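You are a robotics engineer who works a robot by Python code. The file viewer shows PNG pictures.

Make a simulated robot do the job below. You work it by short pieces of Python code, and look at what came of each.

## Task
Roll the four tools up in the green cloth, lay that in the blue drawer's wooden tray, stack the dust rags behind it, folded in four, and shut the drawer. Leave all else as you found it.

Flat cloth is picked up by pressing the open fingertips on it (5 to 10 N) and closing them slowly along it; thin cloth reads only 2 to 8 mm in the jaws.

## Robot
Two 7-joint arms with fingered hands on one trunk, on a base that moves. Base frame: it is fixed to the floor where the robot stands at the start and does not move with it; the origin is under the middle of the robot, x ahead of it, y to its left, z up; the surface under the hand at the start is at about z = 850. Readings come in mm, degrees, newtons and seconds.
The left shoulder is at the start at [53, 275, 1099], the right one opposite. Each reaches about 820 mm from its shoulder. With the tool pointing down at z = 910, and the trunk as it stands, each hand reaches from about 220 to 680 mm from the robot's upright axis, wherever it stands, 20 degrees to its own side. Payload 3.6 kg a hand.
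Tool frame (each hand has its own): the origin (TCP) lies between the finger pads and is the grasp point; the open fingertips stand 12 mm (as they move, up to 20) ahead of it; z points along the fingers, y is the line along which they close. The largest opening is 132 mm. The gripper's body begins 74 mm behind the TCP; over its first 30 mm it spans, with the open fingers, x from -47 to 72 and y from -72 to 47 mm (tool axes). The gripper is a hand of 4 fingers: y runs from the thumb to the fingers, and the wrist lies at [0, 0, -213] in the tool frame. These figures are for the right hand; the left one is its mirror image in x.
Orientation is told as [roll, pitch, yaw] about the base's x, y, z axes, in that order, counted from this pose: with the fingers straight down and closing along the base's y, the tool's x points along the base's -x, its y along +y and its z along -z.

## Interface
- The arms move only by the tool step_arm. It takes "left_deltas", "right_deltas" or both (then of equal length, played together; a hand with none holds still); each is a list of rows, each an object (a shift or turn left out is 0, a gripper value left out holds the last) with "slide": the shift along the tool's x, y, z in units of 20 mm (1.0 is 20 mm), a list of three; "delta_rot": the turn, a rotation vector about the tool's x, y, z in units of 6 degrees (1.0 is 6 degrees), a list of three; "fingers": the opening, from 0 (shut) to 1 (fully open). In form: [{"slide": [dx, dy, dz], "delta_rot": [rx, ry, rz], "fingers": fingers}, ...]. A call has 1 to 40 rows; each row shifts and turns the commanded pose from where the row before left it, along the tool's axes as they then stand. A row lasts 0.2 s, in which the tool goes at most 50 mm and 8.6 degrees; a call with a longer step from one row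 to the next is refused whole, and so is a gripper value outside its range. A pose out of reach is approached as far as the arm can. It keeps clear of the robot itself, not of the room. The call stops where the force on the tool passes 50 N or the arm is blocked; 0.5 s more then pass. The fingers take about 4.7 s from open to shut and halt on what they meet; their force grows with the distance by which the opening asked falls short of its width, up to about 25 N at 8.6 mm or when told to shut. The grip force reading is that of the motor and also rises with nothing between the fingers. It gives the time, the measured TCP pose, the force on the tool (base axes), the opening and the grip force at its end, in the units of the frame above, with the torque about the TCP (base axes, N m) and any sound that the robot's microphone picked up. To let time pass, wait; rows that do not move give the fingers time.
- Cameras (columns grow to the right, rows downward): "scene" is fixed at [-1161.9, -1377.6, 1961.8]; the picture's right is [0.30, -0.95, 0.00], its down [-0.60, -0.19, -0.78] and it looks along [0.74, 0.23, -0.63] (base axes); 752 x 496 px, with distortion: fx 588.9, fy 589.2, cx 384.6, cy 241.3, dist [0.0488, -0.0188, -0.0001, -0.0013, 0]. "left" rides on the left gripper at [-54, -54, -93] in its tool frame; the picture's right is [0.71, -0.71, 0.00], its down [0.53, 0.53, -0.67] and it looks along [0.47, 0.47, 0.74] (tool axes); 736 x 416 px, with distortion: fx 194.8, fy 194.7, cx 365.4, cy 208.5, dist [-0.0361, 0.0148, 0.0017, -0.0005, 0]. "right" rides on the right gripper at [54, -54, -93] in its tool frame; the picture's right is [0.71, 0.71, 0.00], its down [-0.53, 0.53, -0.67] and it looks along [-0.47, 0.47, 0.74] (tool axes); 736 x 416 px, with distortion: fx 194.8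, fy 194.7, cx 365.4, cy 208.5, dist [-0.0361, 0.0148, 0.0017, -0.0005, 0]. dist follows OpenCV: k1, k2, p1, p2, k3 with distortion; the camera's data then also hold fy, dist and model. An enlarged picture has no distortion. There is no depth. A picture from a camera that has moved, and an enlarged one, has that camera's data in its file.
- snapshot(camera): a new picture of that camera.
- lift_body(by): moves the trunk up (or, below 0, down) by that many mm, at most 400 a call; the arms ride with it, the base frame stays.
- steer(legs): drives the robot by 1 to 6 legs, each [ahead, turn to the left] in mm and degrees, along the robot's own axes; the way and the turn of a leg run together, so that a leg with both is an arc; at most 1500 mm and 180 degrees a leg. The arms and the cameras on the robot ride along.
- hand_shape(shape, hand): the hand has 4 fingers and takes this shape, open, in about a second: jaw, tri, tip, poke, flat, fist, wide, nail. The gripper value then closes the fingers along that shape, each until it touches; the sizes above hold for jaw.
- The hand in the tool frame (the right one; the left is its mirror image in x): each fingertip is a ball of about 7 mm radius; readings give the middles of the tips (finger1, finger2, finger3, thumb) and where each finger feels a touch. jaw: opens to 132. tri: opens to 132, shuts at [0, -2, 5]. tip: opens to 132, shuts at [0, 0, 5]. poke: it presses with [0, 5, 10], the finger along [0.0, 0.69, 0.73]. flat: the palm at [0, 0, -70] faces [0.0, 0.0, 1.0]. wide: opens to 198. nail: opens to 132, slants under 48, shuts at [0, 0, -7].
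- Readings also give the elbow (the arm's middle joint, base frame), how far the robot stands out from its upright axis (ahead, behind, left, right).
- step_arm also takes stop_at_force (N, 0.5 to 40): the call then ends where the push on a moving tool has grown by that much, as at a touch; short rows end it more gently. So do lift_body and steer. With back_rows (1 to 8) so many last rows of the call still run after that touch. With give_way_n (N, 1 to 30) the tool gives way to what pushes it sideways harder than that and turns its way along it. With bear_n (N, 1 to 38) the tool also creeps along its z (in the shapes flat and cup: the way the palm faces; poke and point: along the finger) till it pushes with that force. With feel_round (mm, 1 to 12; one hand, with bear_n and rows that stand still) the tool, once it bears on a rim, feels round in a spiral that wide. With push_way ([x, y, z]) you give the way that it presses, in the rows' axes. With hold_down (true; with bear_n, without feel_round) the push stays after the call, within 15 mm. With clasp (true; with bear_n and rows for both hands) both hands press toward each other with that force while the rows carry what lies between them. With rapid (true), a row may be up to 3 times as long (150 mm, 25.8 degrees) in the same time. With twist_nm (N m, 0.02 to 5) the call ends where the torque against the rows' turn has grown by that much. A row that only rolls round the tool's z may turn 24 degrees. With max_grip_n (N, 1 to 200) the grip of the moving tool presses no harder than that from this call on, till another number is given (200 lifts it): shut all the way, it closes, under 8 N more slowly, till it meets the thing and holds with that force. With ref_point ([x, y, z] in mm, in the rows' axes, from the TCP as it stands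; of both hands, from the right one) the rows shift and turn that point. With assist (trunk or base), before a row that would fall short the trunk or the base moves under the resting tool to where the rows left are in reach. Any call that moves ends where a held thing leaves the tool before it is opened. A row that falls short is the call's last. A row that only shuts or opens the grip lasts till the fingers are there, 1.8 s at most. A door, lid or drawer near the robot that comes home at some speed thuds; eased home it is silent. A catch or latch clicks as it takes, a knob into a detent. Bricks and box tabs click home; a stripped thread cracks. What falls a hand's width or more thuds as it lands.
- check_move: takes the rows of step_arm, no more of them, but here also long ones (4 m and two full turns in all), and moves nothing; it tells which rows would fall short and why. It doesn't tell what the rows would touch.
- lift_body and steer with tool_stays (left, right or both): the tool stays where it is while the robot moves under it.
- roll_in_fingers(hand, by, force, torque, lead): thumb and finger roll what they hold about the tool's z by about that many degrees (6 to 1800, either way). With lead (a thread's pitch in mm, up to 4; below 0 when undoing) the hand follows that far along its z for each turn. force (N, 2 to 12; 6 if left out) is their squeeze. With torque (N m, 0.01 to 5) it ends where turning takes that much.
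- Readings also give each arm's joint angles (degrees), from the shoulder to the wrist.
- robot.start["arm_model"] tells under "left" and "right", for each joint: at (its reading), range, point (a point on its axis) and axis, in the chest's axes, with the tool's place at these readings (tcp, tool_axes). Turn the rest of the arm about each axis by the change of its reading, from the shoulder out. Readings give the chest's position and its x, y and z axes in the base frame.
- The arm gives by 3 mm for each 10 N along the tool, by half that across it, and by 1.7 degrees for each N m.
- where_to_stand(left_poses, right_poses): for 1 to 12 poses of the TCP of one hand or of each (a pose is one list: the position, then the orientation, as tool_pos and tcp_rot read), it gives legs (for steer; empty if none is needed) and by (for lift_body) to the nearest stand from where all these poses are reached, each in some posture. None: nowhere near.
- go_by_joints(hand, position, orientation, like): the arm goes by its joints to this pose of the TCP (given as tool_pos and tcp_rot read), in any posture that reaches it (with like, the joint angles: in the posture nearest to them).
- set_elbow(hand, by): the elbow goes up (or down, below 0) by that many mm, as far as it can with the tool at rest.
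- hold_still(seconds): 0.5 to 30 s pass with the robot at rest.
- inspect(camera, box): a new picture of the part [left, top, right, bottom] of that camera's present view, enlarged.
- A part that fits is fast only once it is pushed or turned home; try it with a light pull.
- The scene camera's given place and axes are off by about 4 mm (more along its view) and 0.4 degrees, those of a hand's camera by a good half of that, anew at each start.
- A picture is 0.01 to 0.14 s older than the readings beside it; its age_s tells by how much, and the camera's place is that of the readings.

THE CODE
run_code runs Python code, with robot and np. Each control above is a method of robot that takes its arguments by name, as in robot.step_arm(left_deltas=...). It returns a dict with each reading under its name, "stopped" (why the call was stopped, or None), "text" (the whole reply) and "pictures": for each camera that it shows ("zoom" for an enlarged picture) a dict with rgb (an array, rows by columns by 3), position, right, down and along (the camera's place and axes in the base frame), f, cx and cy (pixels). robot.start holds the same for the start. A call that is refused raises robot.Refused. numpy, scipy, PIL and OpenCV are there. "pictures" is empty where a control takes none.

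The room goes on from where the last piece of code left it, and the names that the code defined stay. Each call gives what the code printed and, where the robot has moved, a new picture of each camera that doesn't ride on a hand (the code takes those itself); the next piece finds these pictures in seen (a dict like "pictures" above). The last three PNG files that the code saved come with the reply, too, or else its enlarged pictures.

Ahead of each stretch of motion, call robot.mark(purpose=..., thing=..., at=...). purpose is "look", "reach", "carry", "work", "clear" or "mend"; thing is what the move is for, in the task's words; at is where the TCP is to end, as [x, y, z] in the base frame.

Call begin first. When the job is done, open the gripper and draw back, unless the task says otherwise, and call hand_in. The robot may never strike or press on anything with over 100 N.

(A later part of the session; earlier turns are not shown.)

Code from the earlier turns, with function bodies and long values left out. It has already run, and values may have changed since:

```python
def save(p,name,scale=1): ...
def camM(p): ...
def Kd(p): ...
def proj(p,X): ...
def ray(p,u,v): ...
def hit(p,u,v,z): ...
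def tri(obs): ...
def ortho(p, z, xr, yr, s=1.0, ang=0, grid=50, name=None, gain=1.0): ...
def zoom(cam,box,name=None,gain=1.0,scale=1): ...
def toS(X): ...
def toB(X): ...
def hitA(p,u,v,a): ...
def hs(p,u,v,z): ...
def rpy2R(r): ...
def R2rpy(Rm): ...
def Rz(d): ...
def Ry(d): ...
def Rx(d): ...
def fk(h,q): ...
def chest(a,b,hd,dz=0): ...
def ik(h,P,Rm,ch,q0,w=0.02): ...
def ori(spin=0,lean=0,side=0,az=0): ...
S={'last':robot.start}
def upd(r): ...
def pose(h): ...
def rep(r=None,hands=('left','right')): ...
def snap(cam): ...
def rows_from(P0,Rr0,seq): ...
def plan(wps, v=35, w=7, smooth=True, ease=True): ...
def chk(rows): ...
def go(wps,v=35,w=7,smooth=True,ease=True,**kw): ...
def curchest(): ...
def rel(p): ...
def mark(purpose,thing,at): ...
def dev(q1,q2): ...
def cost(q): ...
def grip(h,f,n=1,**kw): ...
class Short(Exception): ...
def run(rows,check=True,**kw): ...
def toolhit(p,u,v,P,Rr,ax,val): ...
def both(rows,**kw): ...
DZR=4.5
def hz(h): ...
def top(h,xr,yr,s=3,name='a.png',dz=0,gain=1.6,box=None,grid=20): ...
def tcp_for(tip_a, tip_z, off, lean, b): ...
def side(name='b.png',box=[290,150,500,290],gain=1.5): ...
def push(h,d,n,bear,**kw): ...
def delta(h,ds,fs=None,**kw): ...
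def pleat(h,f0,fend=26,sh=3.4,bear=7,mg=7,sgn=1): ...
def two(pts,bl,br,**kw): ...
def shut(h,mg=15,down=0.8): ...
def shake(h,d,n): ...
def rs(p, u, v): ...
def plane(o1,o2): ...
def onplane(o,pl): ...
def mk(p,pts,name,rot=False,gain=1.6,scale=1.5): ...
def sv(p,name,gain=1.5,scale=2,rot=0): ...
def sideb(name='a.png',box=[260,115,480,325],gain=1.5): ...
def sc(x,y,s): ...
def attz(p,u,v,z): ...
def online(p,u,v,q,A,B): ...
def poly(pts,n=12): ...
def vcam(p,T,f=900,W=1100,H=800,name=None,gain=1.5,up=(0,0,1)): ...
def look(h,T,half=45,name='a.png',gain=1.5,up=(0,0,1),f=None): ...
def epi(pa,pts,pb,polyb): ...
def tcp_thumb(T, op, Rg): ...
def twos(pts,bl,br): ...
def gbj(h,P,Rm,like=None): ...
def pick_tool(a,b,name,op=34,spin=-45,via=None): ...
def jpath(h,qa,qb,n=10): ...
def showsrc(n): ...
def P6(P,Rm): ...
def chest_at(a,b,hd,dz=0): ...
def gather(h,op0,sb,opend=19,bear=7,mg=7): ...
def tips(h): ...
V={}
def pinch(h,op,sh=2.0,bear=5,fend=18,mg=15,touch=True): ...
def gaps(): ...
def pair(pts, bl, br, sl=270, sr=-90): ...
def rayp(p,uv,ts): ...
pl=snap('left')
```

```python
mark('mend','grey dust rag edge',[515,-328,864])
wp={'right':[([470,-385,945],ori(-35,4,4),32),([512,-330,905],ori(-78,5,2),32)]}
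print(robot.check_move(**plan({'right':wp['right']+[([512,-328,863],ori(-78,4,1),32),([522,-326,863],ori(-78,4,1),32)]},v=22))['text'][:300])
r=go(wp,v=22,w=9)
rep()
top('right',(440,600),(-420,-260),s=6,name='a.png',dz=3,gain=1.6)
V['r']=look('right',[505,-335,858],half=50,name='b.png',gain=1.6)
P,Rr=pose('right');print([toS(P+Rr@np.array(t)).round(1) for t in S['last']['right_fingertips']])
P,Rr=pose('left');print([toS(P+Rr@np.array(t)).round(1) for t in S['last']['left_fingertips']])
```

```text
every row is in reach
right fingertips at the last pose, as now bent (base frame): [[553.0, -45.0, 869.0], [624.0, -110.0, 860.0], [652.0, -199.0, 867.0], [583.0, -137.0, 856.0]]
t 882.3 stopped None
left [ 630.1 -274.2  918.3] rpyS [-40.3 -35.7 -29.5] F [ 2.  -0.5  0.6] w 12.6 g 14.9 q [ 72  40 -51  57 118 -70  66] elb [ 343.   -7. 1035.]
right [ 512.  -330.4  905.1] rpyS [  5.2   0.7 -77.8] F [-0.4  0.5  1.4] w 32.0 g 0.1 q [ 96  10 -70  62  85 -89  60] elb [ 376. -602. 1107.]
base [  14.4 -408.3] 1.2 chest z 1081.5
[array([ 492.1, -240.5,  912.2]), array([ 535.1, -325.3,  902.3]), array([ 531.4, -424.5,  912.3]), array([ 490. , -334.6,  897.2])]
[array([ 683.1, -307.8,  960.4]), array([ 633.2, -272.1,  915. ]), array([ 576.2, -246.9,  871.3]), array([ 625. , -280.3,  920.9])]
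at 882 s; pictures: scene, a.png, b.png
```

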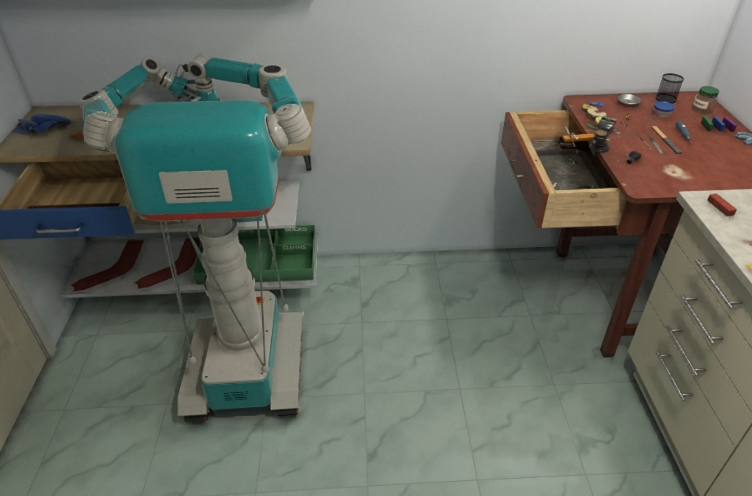

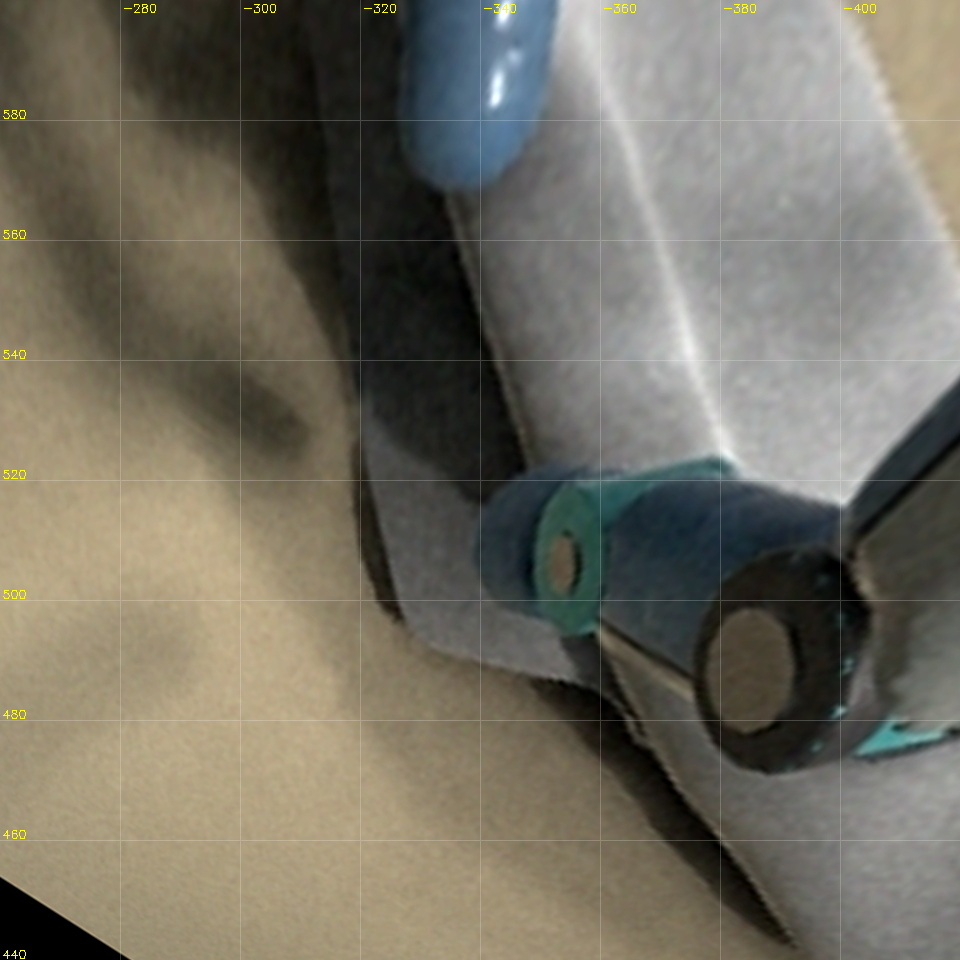

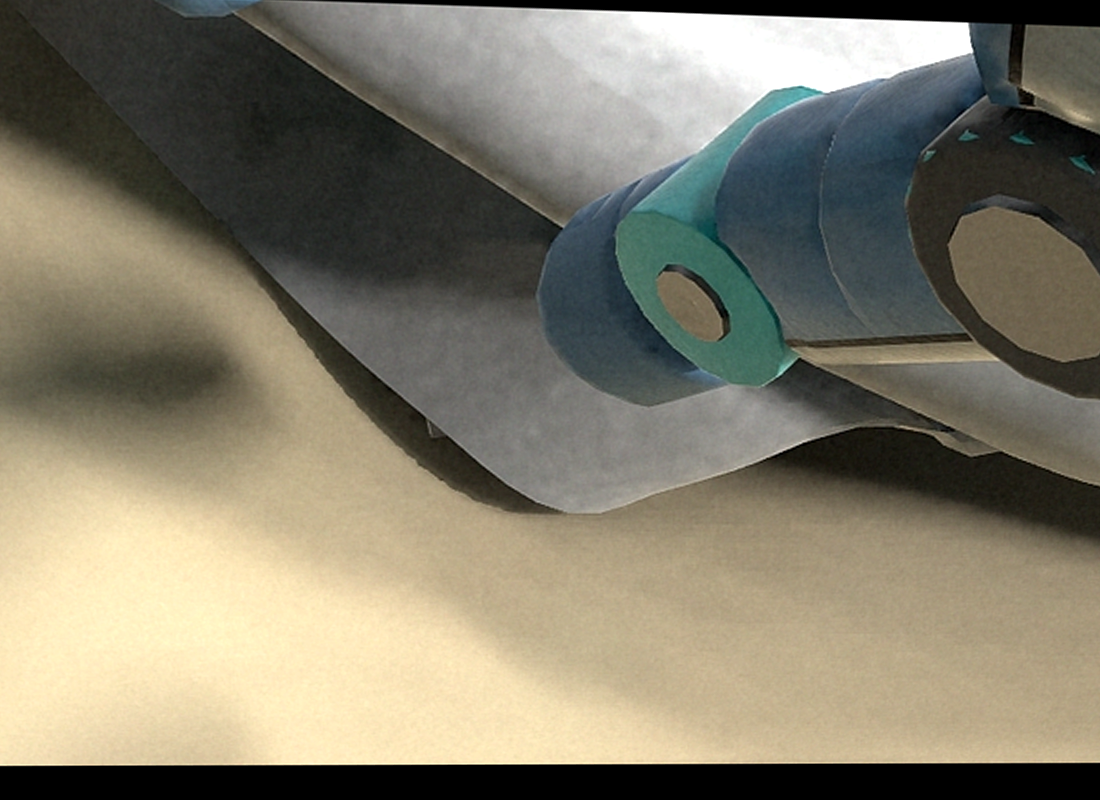

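```python
r=go({'left':[([668,-272,912],ori(315,8,-52),None)]},v=10)
rep(hands=('left',))
top('right',(440,600),(-420,-260),s=6,name='a.png',dz=3,gain=1.6)
V['r']=look('right',[525,-335,858],half=50,name='b.png',gain=1.6)
```

```text
t 883.7 stopped None
left [ 668.3 -272.6  912. ] rpyS [-39.5 -38.2 -26.8] F [ 1.9 -0.3  0.3] w 12.6 g 15.0 q [ 74  34 -50  44 117 -70  60] elb [ 356.  -39. 1038.]
base [  14.4 -408.3] 1.2 chest z 1081.5
at 884 s; pictures: scene, a.png, b.png
```

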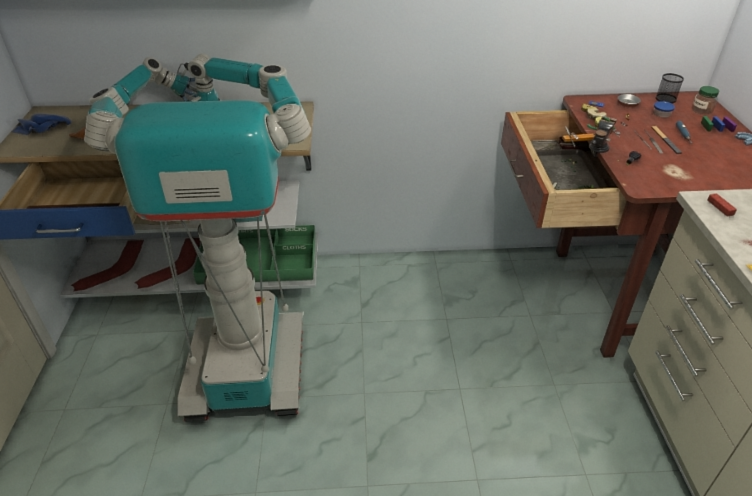

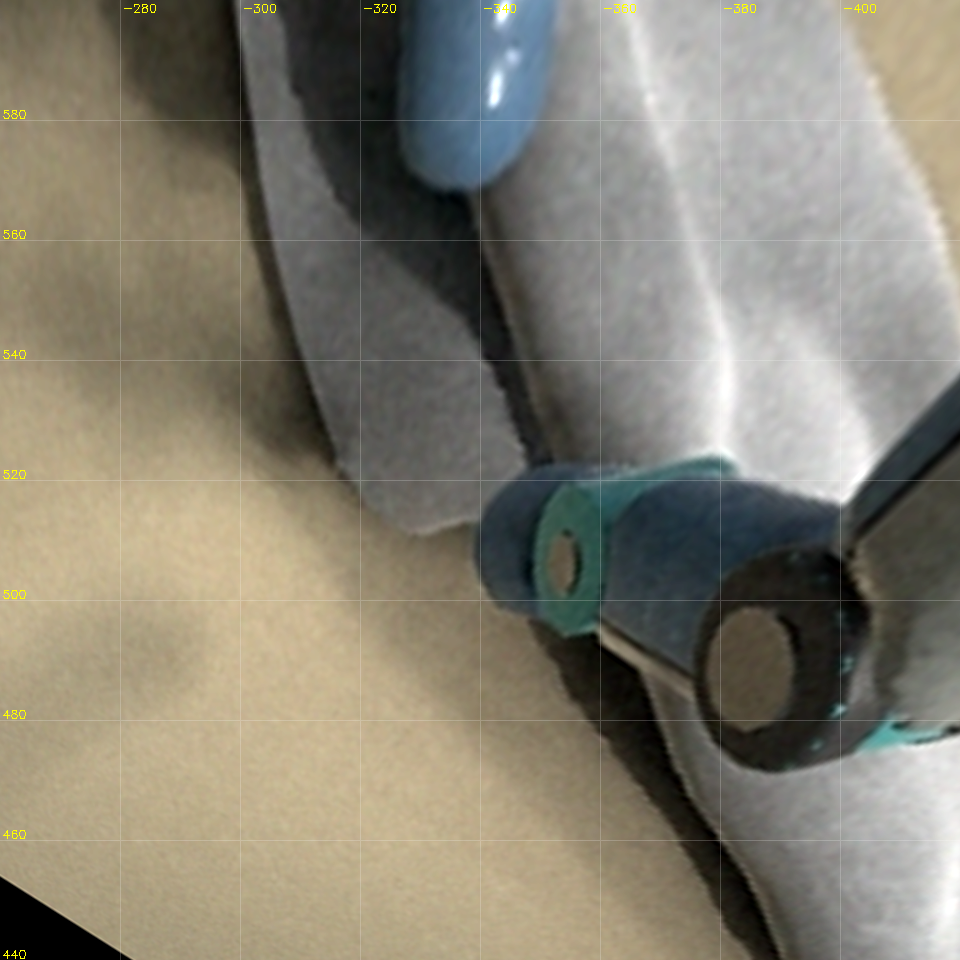

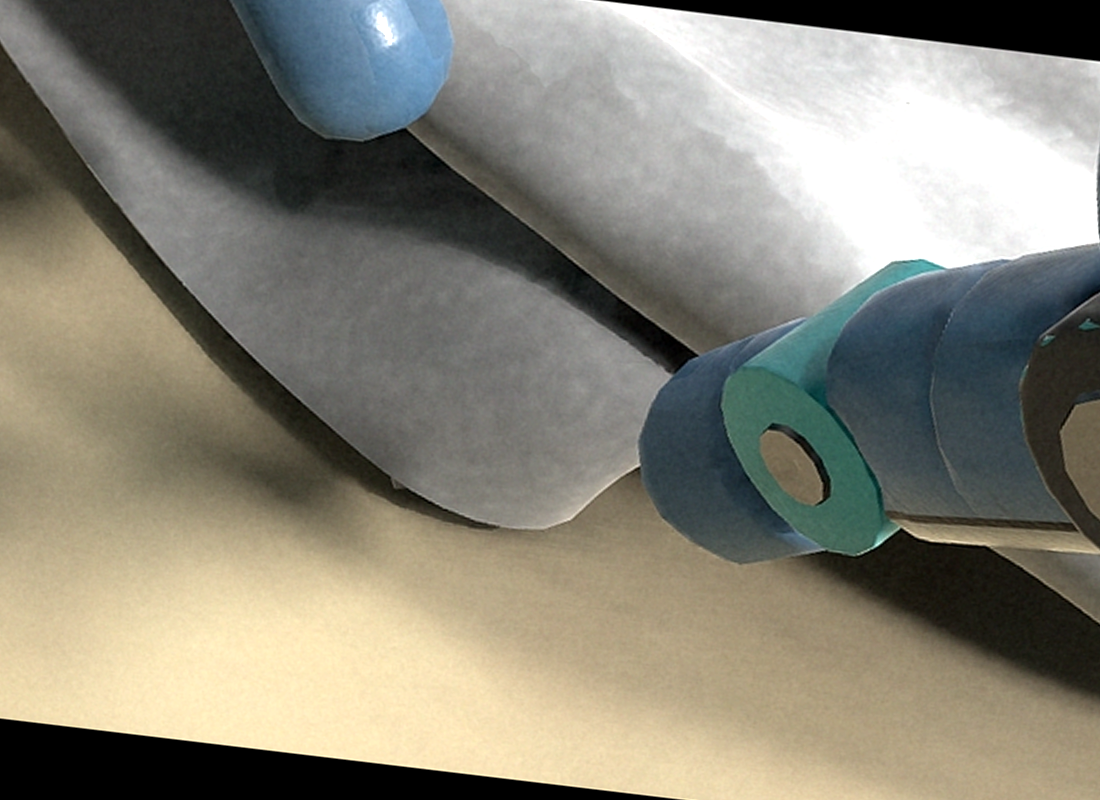

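```python
mark('mend','grey dust rag, second corner',[520,-326,864])
r=go({'right':[([519,-327,890],ori(-80,3,0),26),([520,-326,875],ori(-80,3,0),26)]},v=12)
r=pinch('right',26,bear=4,mg=8)
P=toS(pose('right')[0])
look('right',P+[0,0,-3],half=45,name='b.png',gain=1.6)
```

```text
touch z 867.6 None
pleat [ 523.8 -324.7  866.5] [-0.6  0.6  1.2] None
right shut gap 12.6 w 12.2 g 7.6 None
[ 524.  -325.   865.4] [-0.2  0.3  1.8] None
at 890 s; pictures: scene, b.png
```

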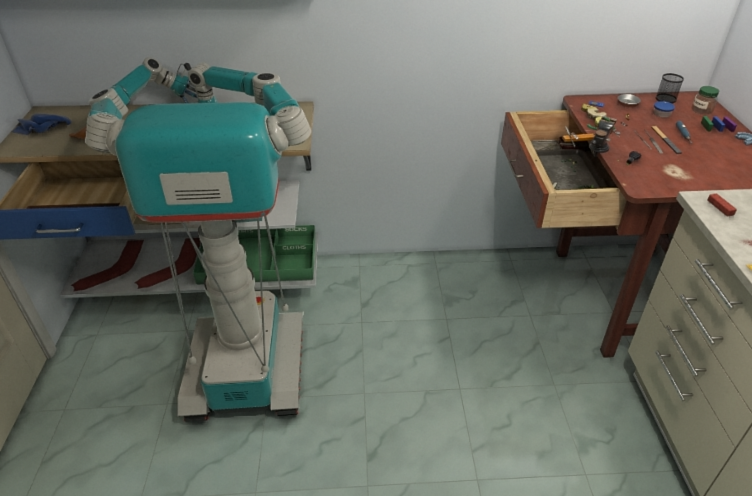

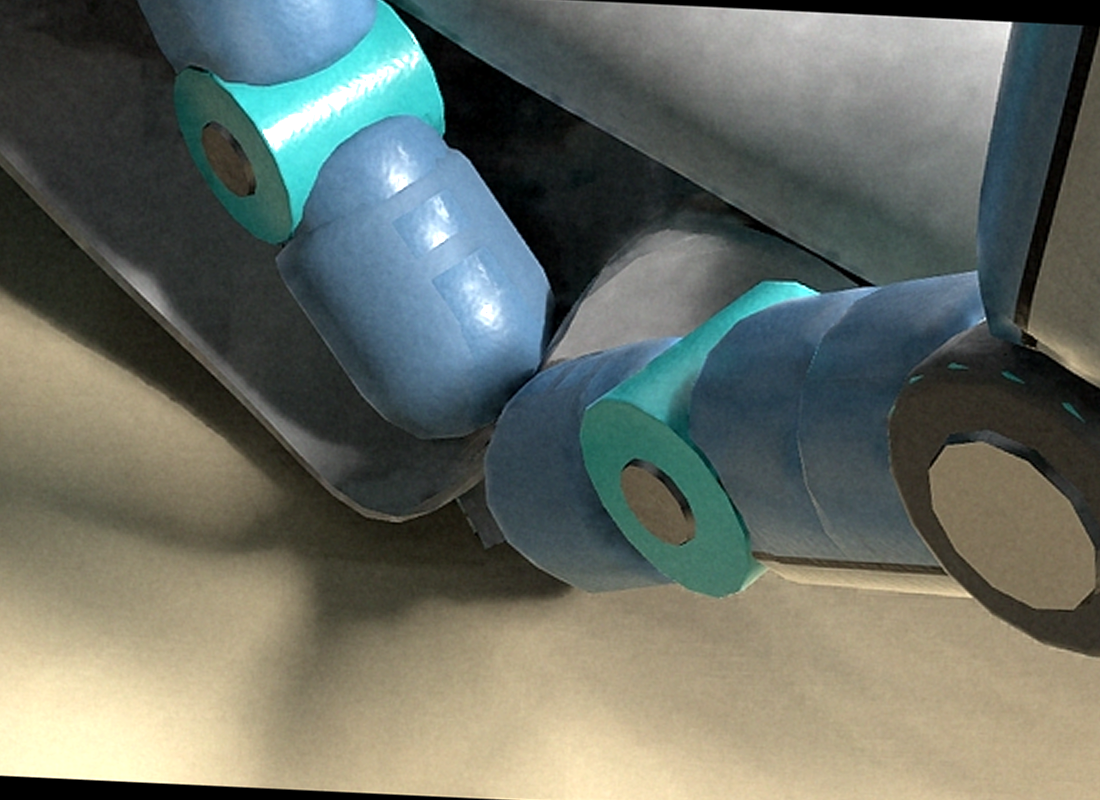

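```python
mark('work','grey dust rag',[490,-370,1125])
r=go({'left':[([655,-268,935],ori(310,8,-48),None),([600,-268,1020],ori(295,14,-35),None),([530,-277,1090],ori(280,24,-20),None),([490,-283,1125],ori(270,30,-12),None)],
      'right':[([520,-335,905],ori(-72,4,3),None),([500,-385,1010],ori(-50,12,10),None),([490,-435,1090],ori(-28,20,16),None),([490,-458,1129],ori(-10,26,18),None)]},v=[18,26,26,22],w=8)
rep();gaps()
z=zoom('scene',[140,20,290,120],name='a.png',gain=1.5)
pl=snap('left');sv(pl,'b.png',gain=1.5,scale=2)
pr=snap('right');sv(pr,'c.png',gain=1.4,scale=2)
```

```text
t 893.8 stopped None
left [ 489.9 -282.9 1124.9] rpyS [ 30.2 -12.  -90.1] F [ 2.2 -0.4  0.4] w 12.6 g 14.9 q [106  57 -59 109  90 -88  80] elb [ 309.   21. 1217.]
right [ 490.3 -457.4 1129.5] rpyS [ 23.6 -20.8 -18.7] F [-1.   0.3  2.2] w 11.5 g 7.3 q [103  46 -52 102  88 -92   6] elb [ 356. -779. 1199.]
base [  14.4 -408.3] 1.2 chest z 1075.4
gaps [12.9, 11.6]
at 896 s; pictures: scene, a.png, b.png, c.png
```

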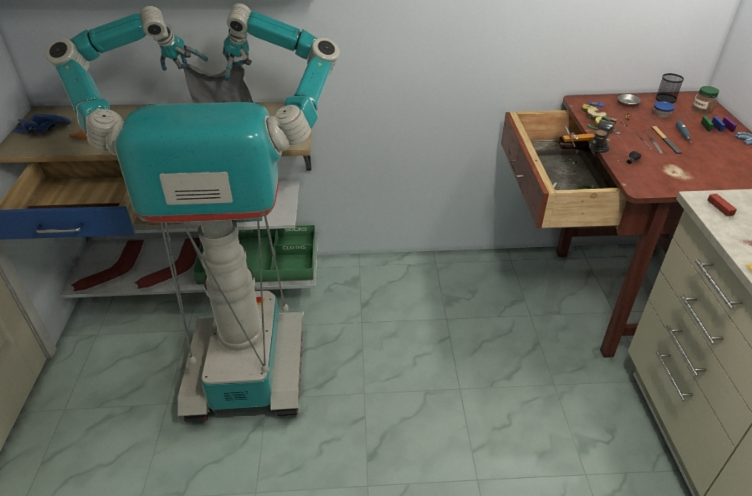

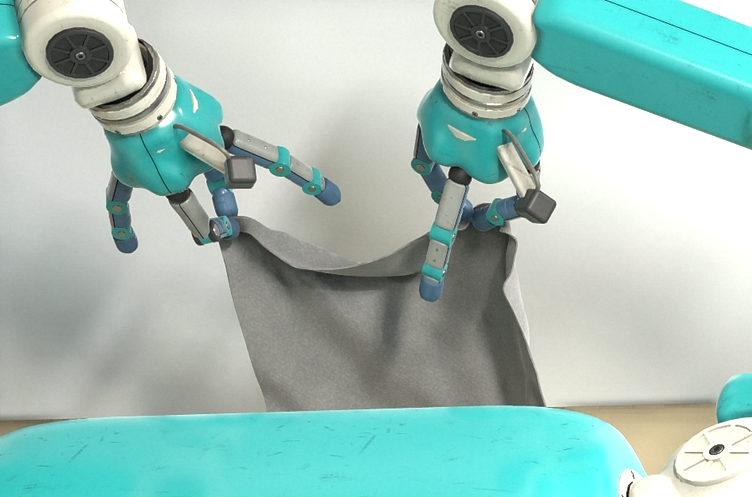

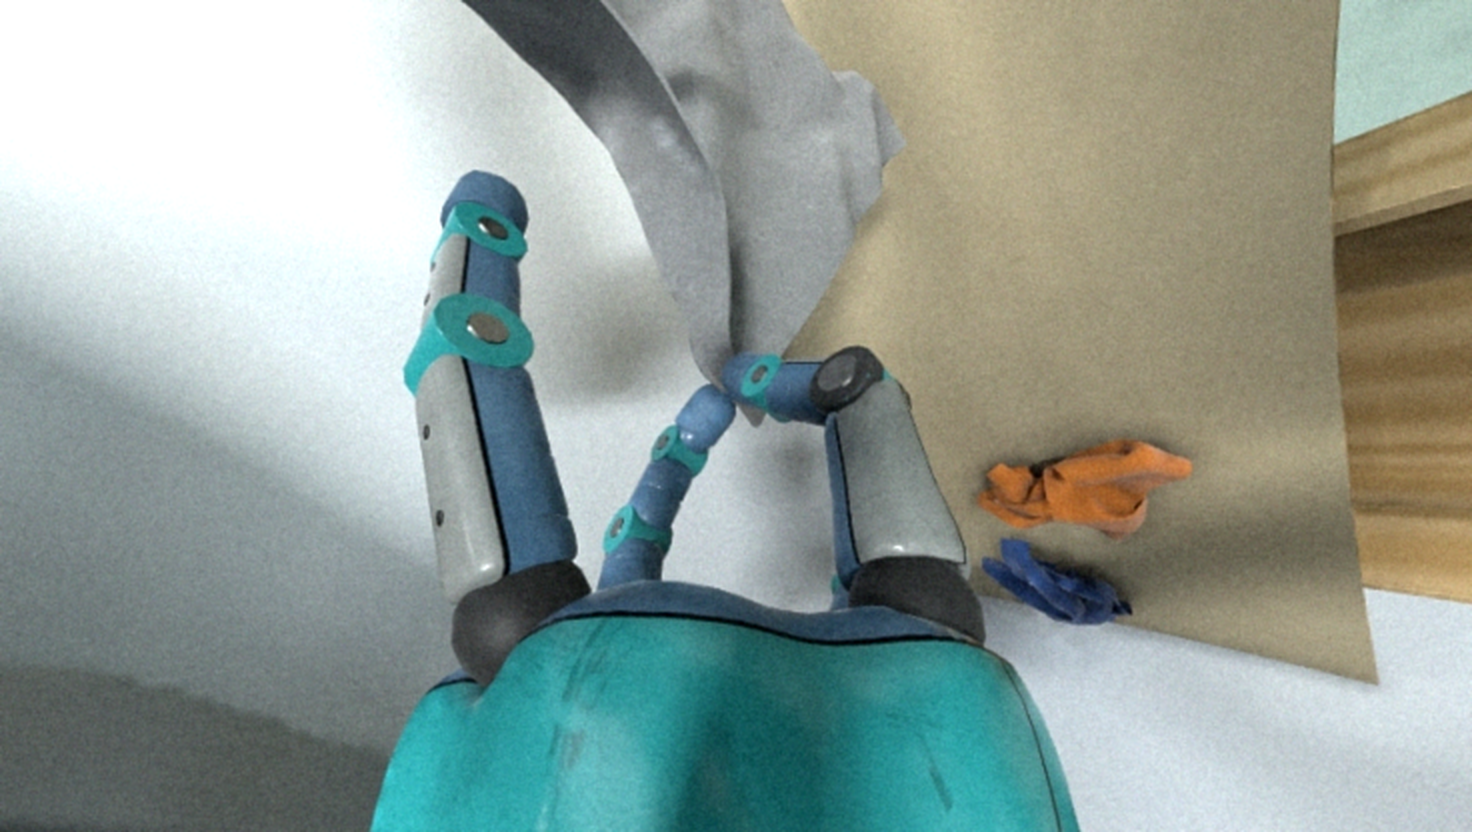

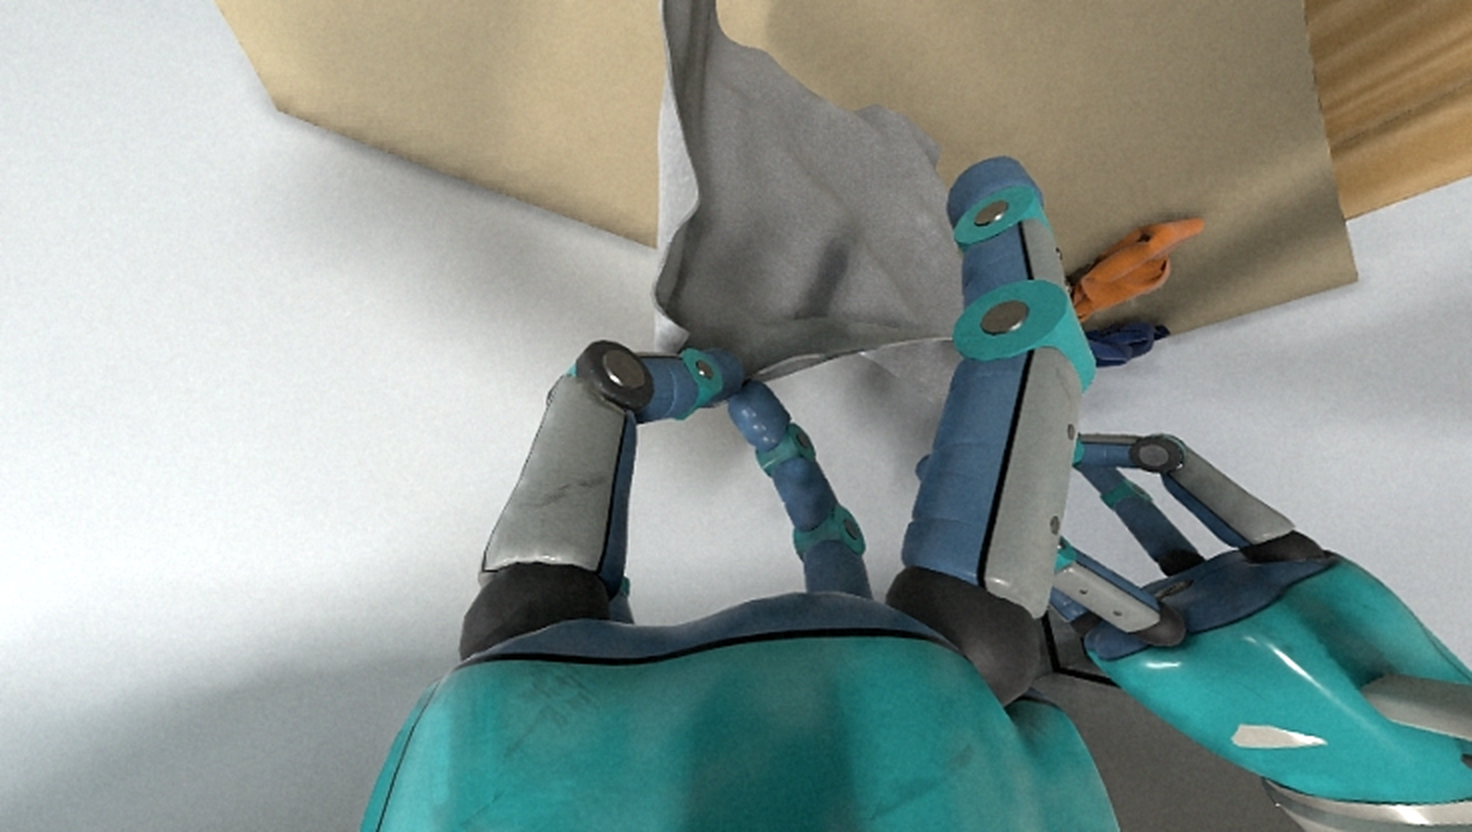

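```python
r=go({'left':[([490,-272,1132],ori(270,34,-8),None)],'right':[([490,-469,1136],ori(-10,30,20),None)]},v=8)
rep();gaps()
z=zoom('scene',[160,45,275,110],name='a.png',gain=1.5)
V['l']=look('left',[495,-340,890],half=50,name='b.png',gain=1.5,up=(1,0,0.3))
V['r']=look('right',[495,-380,890],half=70,name='c.png',gain=1.5,up=(1,0,0.3))
```

```text
t 901.9 stopped None
left [ 489.1 -272.3 1132.9] rpyS [ 33.9  -8.1 -90.1] F [ 2.1 -0.8  0.1] w 12.6 g 15.0 q [107  58 -60 111  88 -90  80] elb [ 304.   22. 1225.]
right [ 490.5 -468.9 1135.7] rpyS [ 27.  -23.8 -21.3] F [-1.5  1.4  2.3] w 11.5 g 8.3 q [102  49 -51 107  86 -90   8] elb [ 350. -795. 1197.]
base [  14.4 -408.3] 1.2 chest z 1075.4
gaps [12.9, 11.6]
at 903 s; pictures: scene, a.png, b.png, c.png
```

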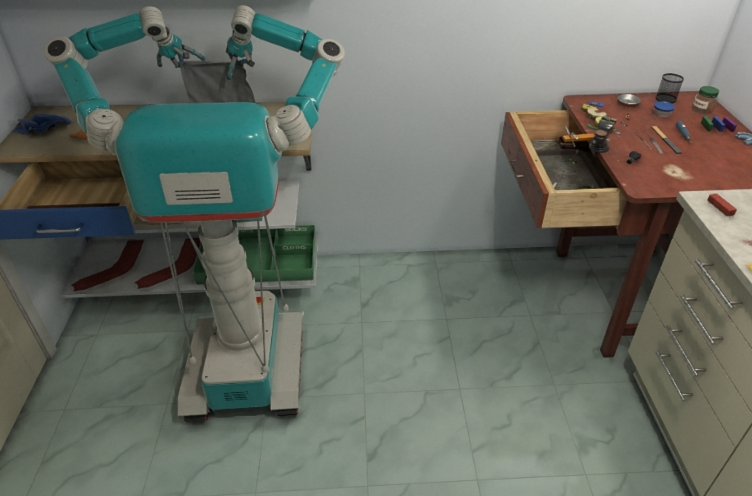

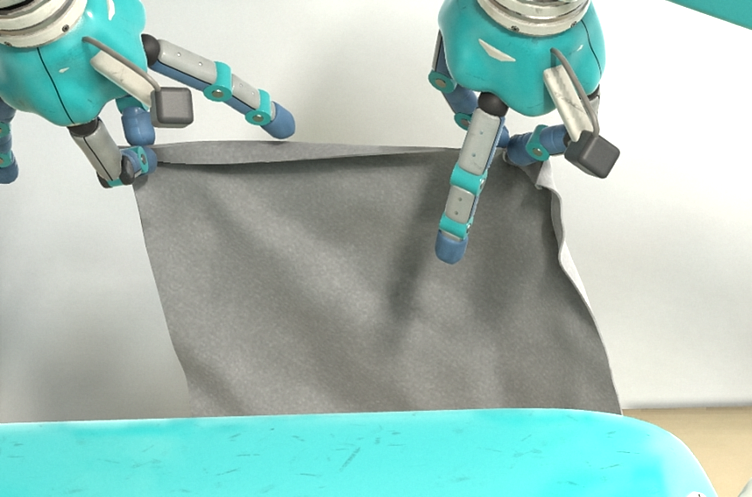

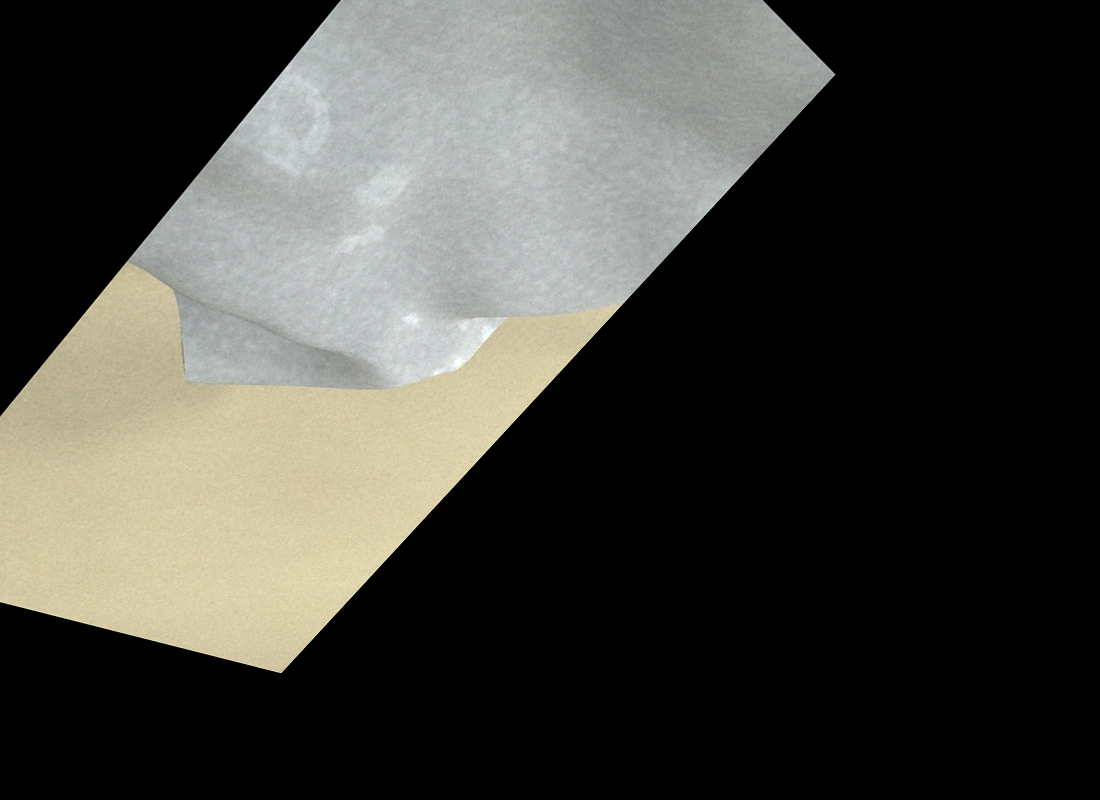

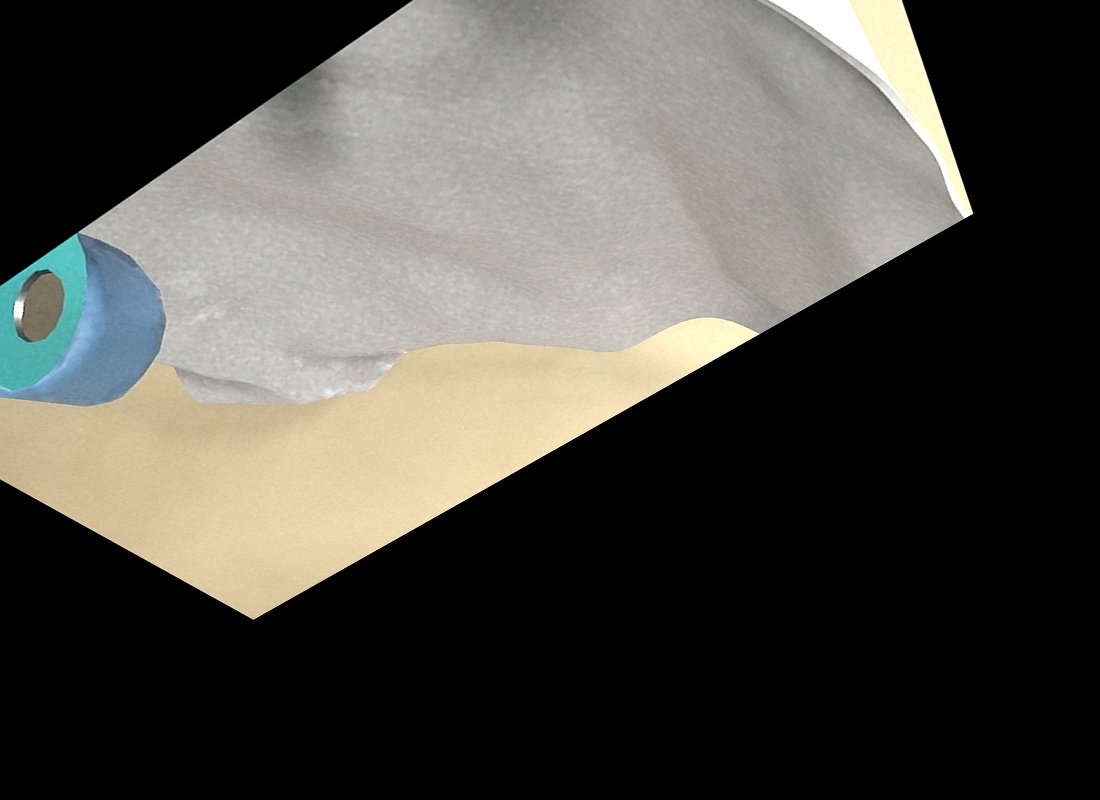

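```python
X,e=tri([(V['l'],186,382),(V['r'],200,404)]);print('D',toS(X).round(),e)
X,e=tri([(V['l'],460,368),(V['r'],372,390)]);print('p',toS(X).round(),e)
X,e=tri([(V['l'],510,317),(V['r'],406,352)]);print('p',toS(X).round(),e)
for uv in [(135,190),(160,305),(192,412),(535,178),(562,255),(600,340),(622,412)]:
    print(uv,hitA(z,*uv,500).round())
pr=snap('right');sv(pr,'c.png',gain=1.4,scale=2)
pl=snap('left');sv(pl,'b.png',gain=1.5,scale=2)
```

```text
D [ 487. -272.  920.] [0.927880149448203, 0.9278801494478901]
p [ 498. -322.  899.] [0.8198932521753711, 0.8198932521753106]
p [ 509. -332.  899.] [0.11931370894210593, 0.11931370894197581]
(135, 190) [ 500. -261. 1102.]
(160, 305) [ 500. -260. 1035.]
(192, 412) [ 500. -265.  971.]
(535, 178) [ 500. -477. 1104.]
(562, 255) [ 500. -485. 1059.]
(600, 340) [ 500. -499. 1009.]
(622, 412) [ 500. -505.  965.]
at 903 s; pictures: c.png, b.png
```

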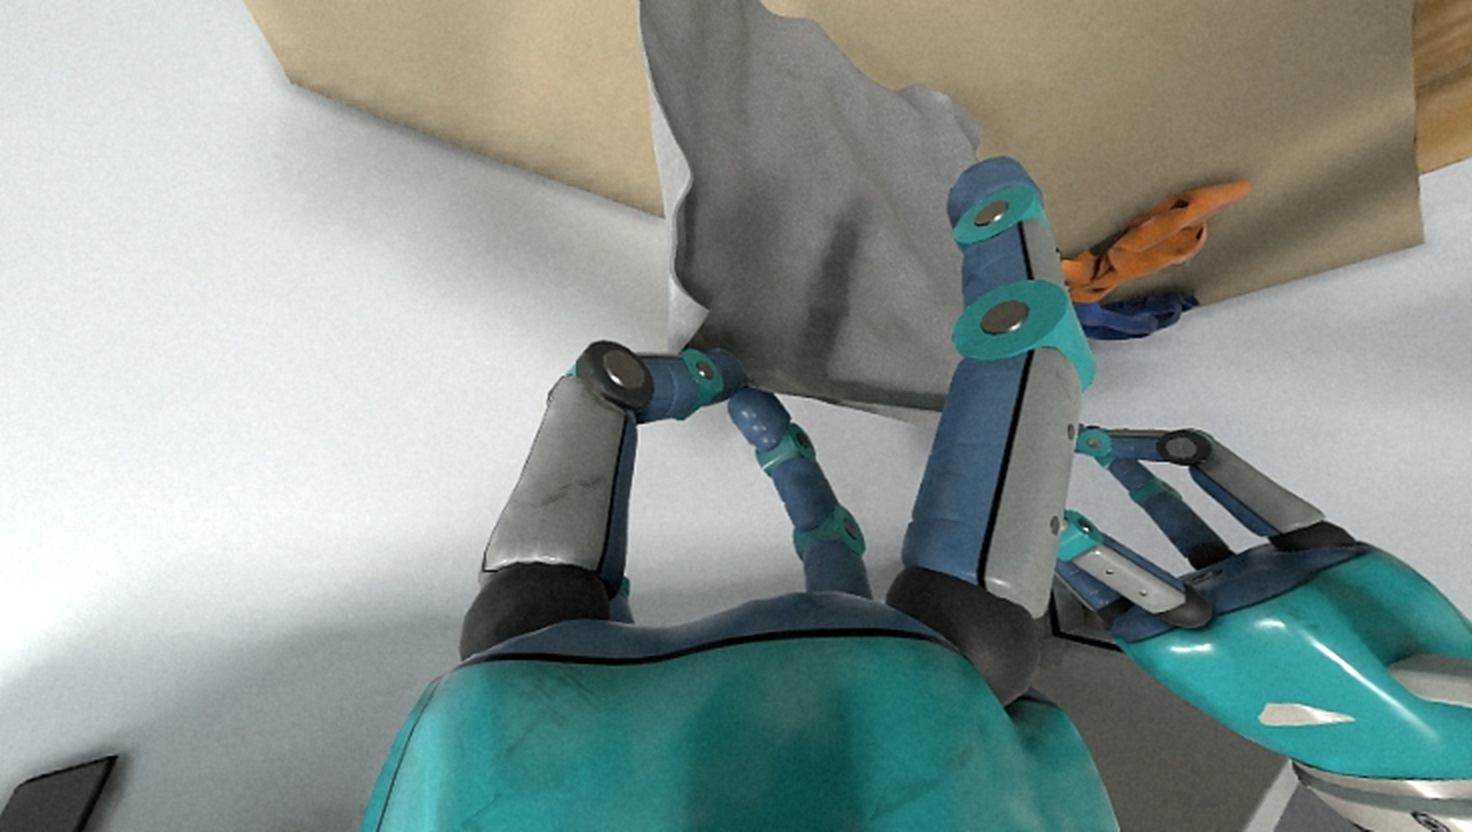

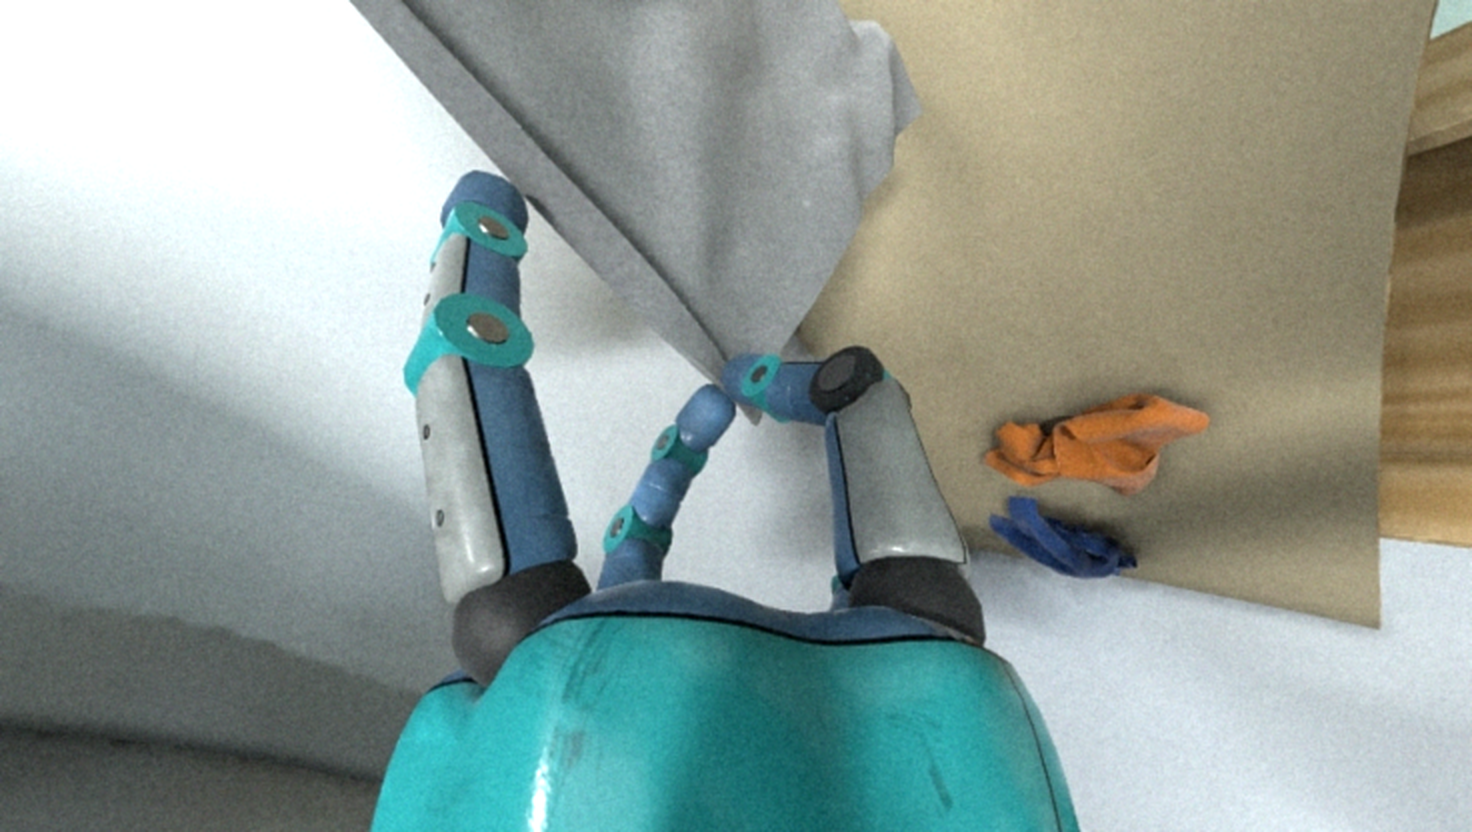

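```python
def drape(pts,bl,br,dl,sl,sr,v,w=8):
    # pts: (a,z,leanL,leanR,sideL,sideR,ang) for the right hand; left is offset by dl along the cloth
    L=[];R_=[]
    for a,z,ll,lr,s1,s2,th,db in pts:
        t=np.radians(th)
        L.append(([a+dl*np.cos(t),bl+db,z-dl*np.sin(t)],ori(sl,ll,-s1),None));R_.append(([a,br+db,z+DZR],ori(sr,lr,s2),None))
    return go({'left':L,'right':R_},v=v,w=w)
mark('work','grey dust rag, first fold',[455,-372,912])
r=drape([(445,1125,28,24,8,18,90,0),(415,1106,22,18,8,16,90,0),(424,1080,18,14,8,16,90,0),(485,1020,10,8,8,16,90,0),(556,958,6,6,8,16,90,0),(535,962,10,4,8,16,78,0),(495,948,16,4,7,15,58,-2),(456,915,20,3,5,14,32,-4)],-273,-468,16,270,-10,v=[16,14,14,22,22,14,16,16])
rep();gaps()
top('left',(360,620),(-560,-200),s=3,name='a.png',dz=2,gain=1.5)
top('right',(360,620),(-560,-200),s=3,name='b.png',dz=2,gain=1.5)
```

```text
t 908.7 stopped None
left [ 469.3 -276.9  906.9] rpyS [ 20.   -4.9 -89.9] F [ 2.4 -0.7  0.3] w 12.6 g 15.0 q [ 87  52 -73 119  74 -81  87] elb [ 334.   23. 1120.]
right [ 455.4 -472.1  919.7] rpyS [ 14.7  -0.3 -10.4] F [-1.1  1.4  1.4] w 9.4 g 8.3 q [ 81  44 -60 107  89 -85   0] elb [ 366. -800. 1081.]
base [  14.4 -408.3] 1.2 chest z 1076.9
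gaps [12.9, 12.9]
at 909 s; pictures: scene, a.png, b.png
```

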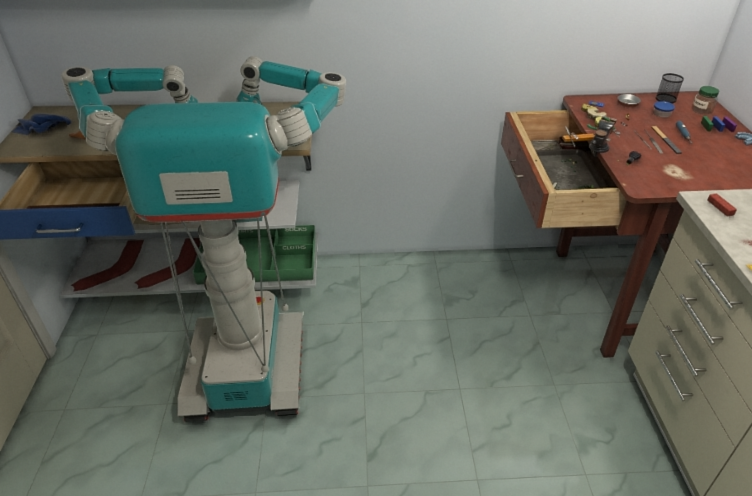

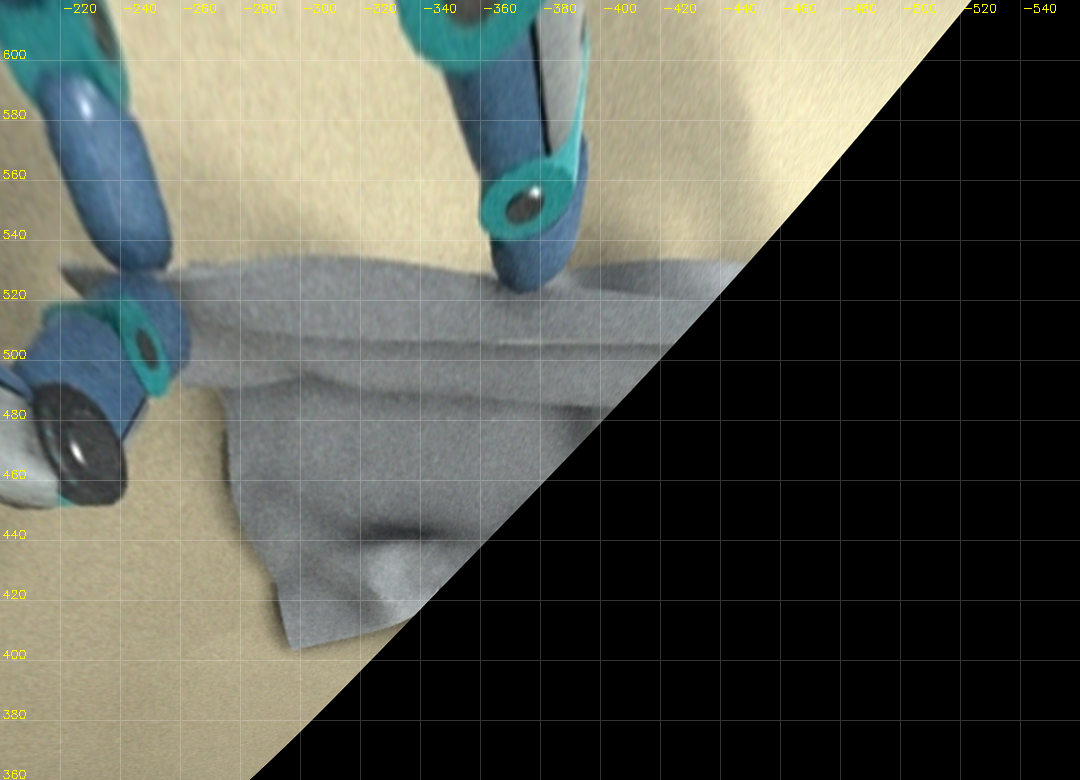

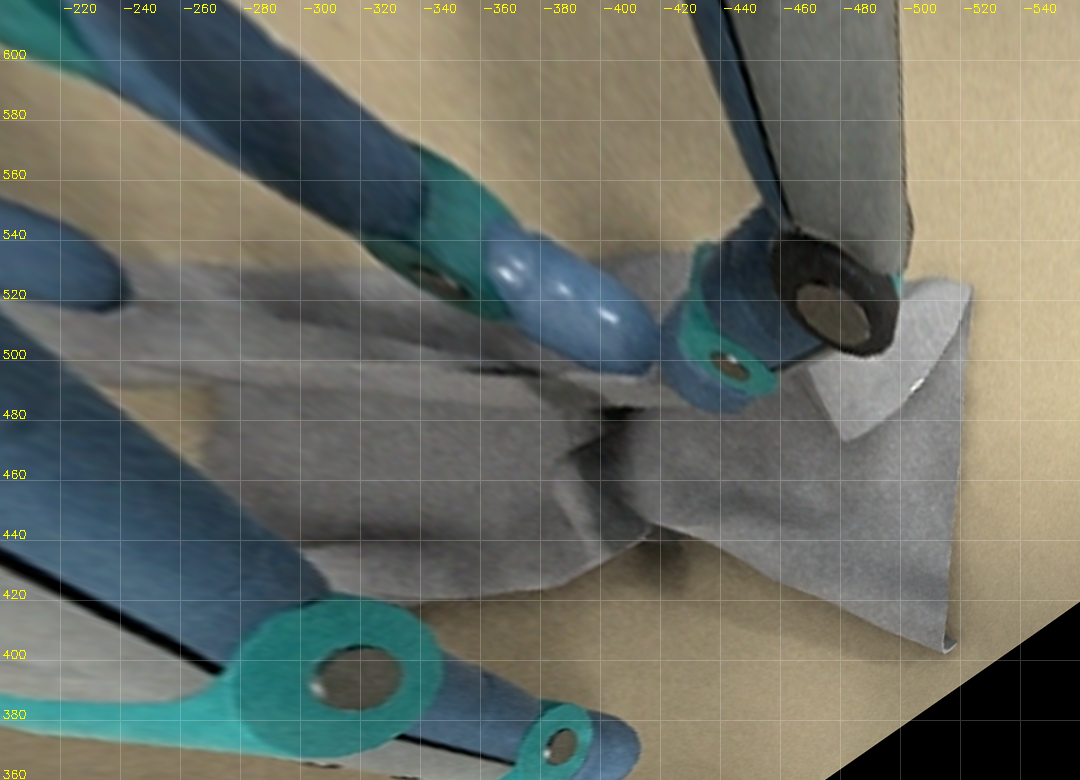

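```python
V['r']=look('right',[440,-430,855],half=55,name='a.png',gain=1.6)
V['r2']=look('right',[430,-500,855],half=45,name='b.png',gain=1.6)
V['l']=look('left',[440,-310,855],half=55,name='c.png',gain=1.6)
```

```text
at 909 s; pictures: a.png, b.png, c.png
```

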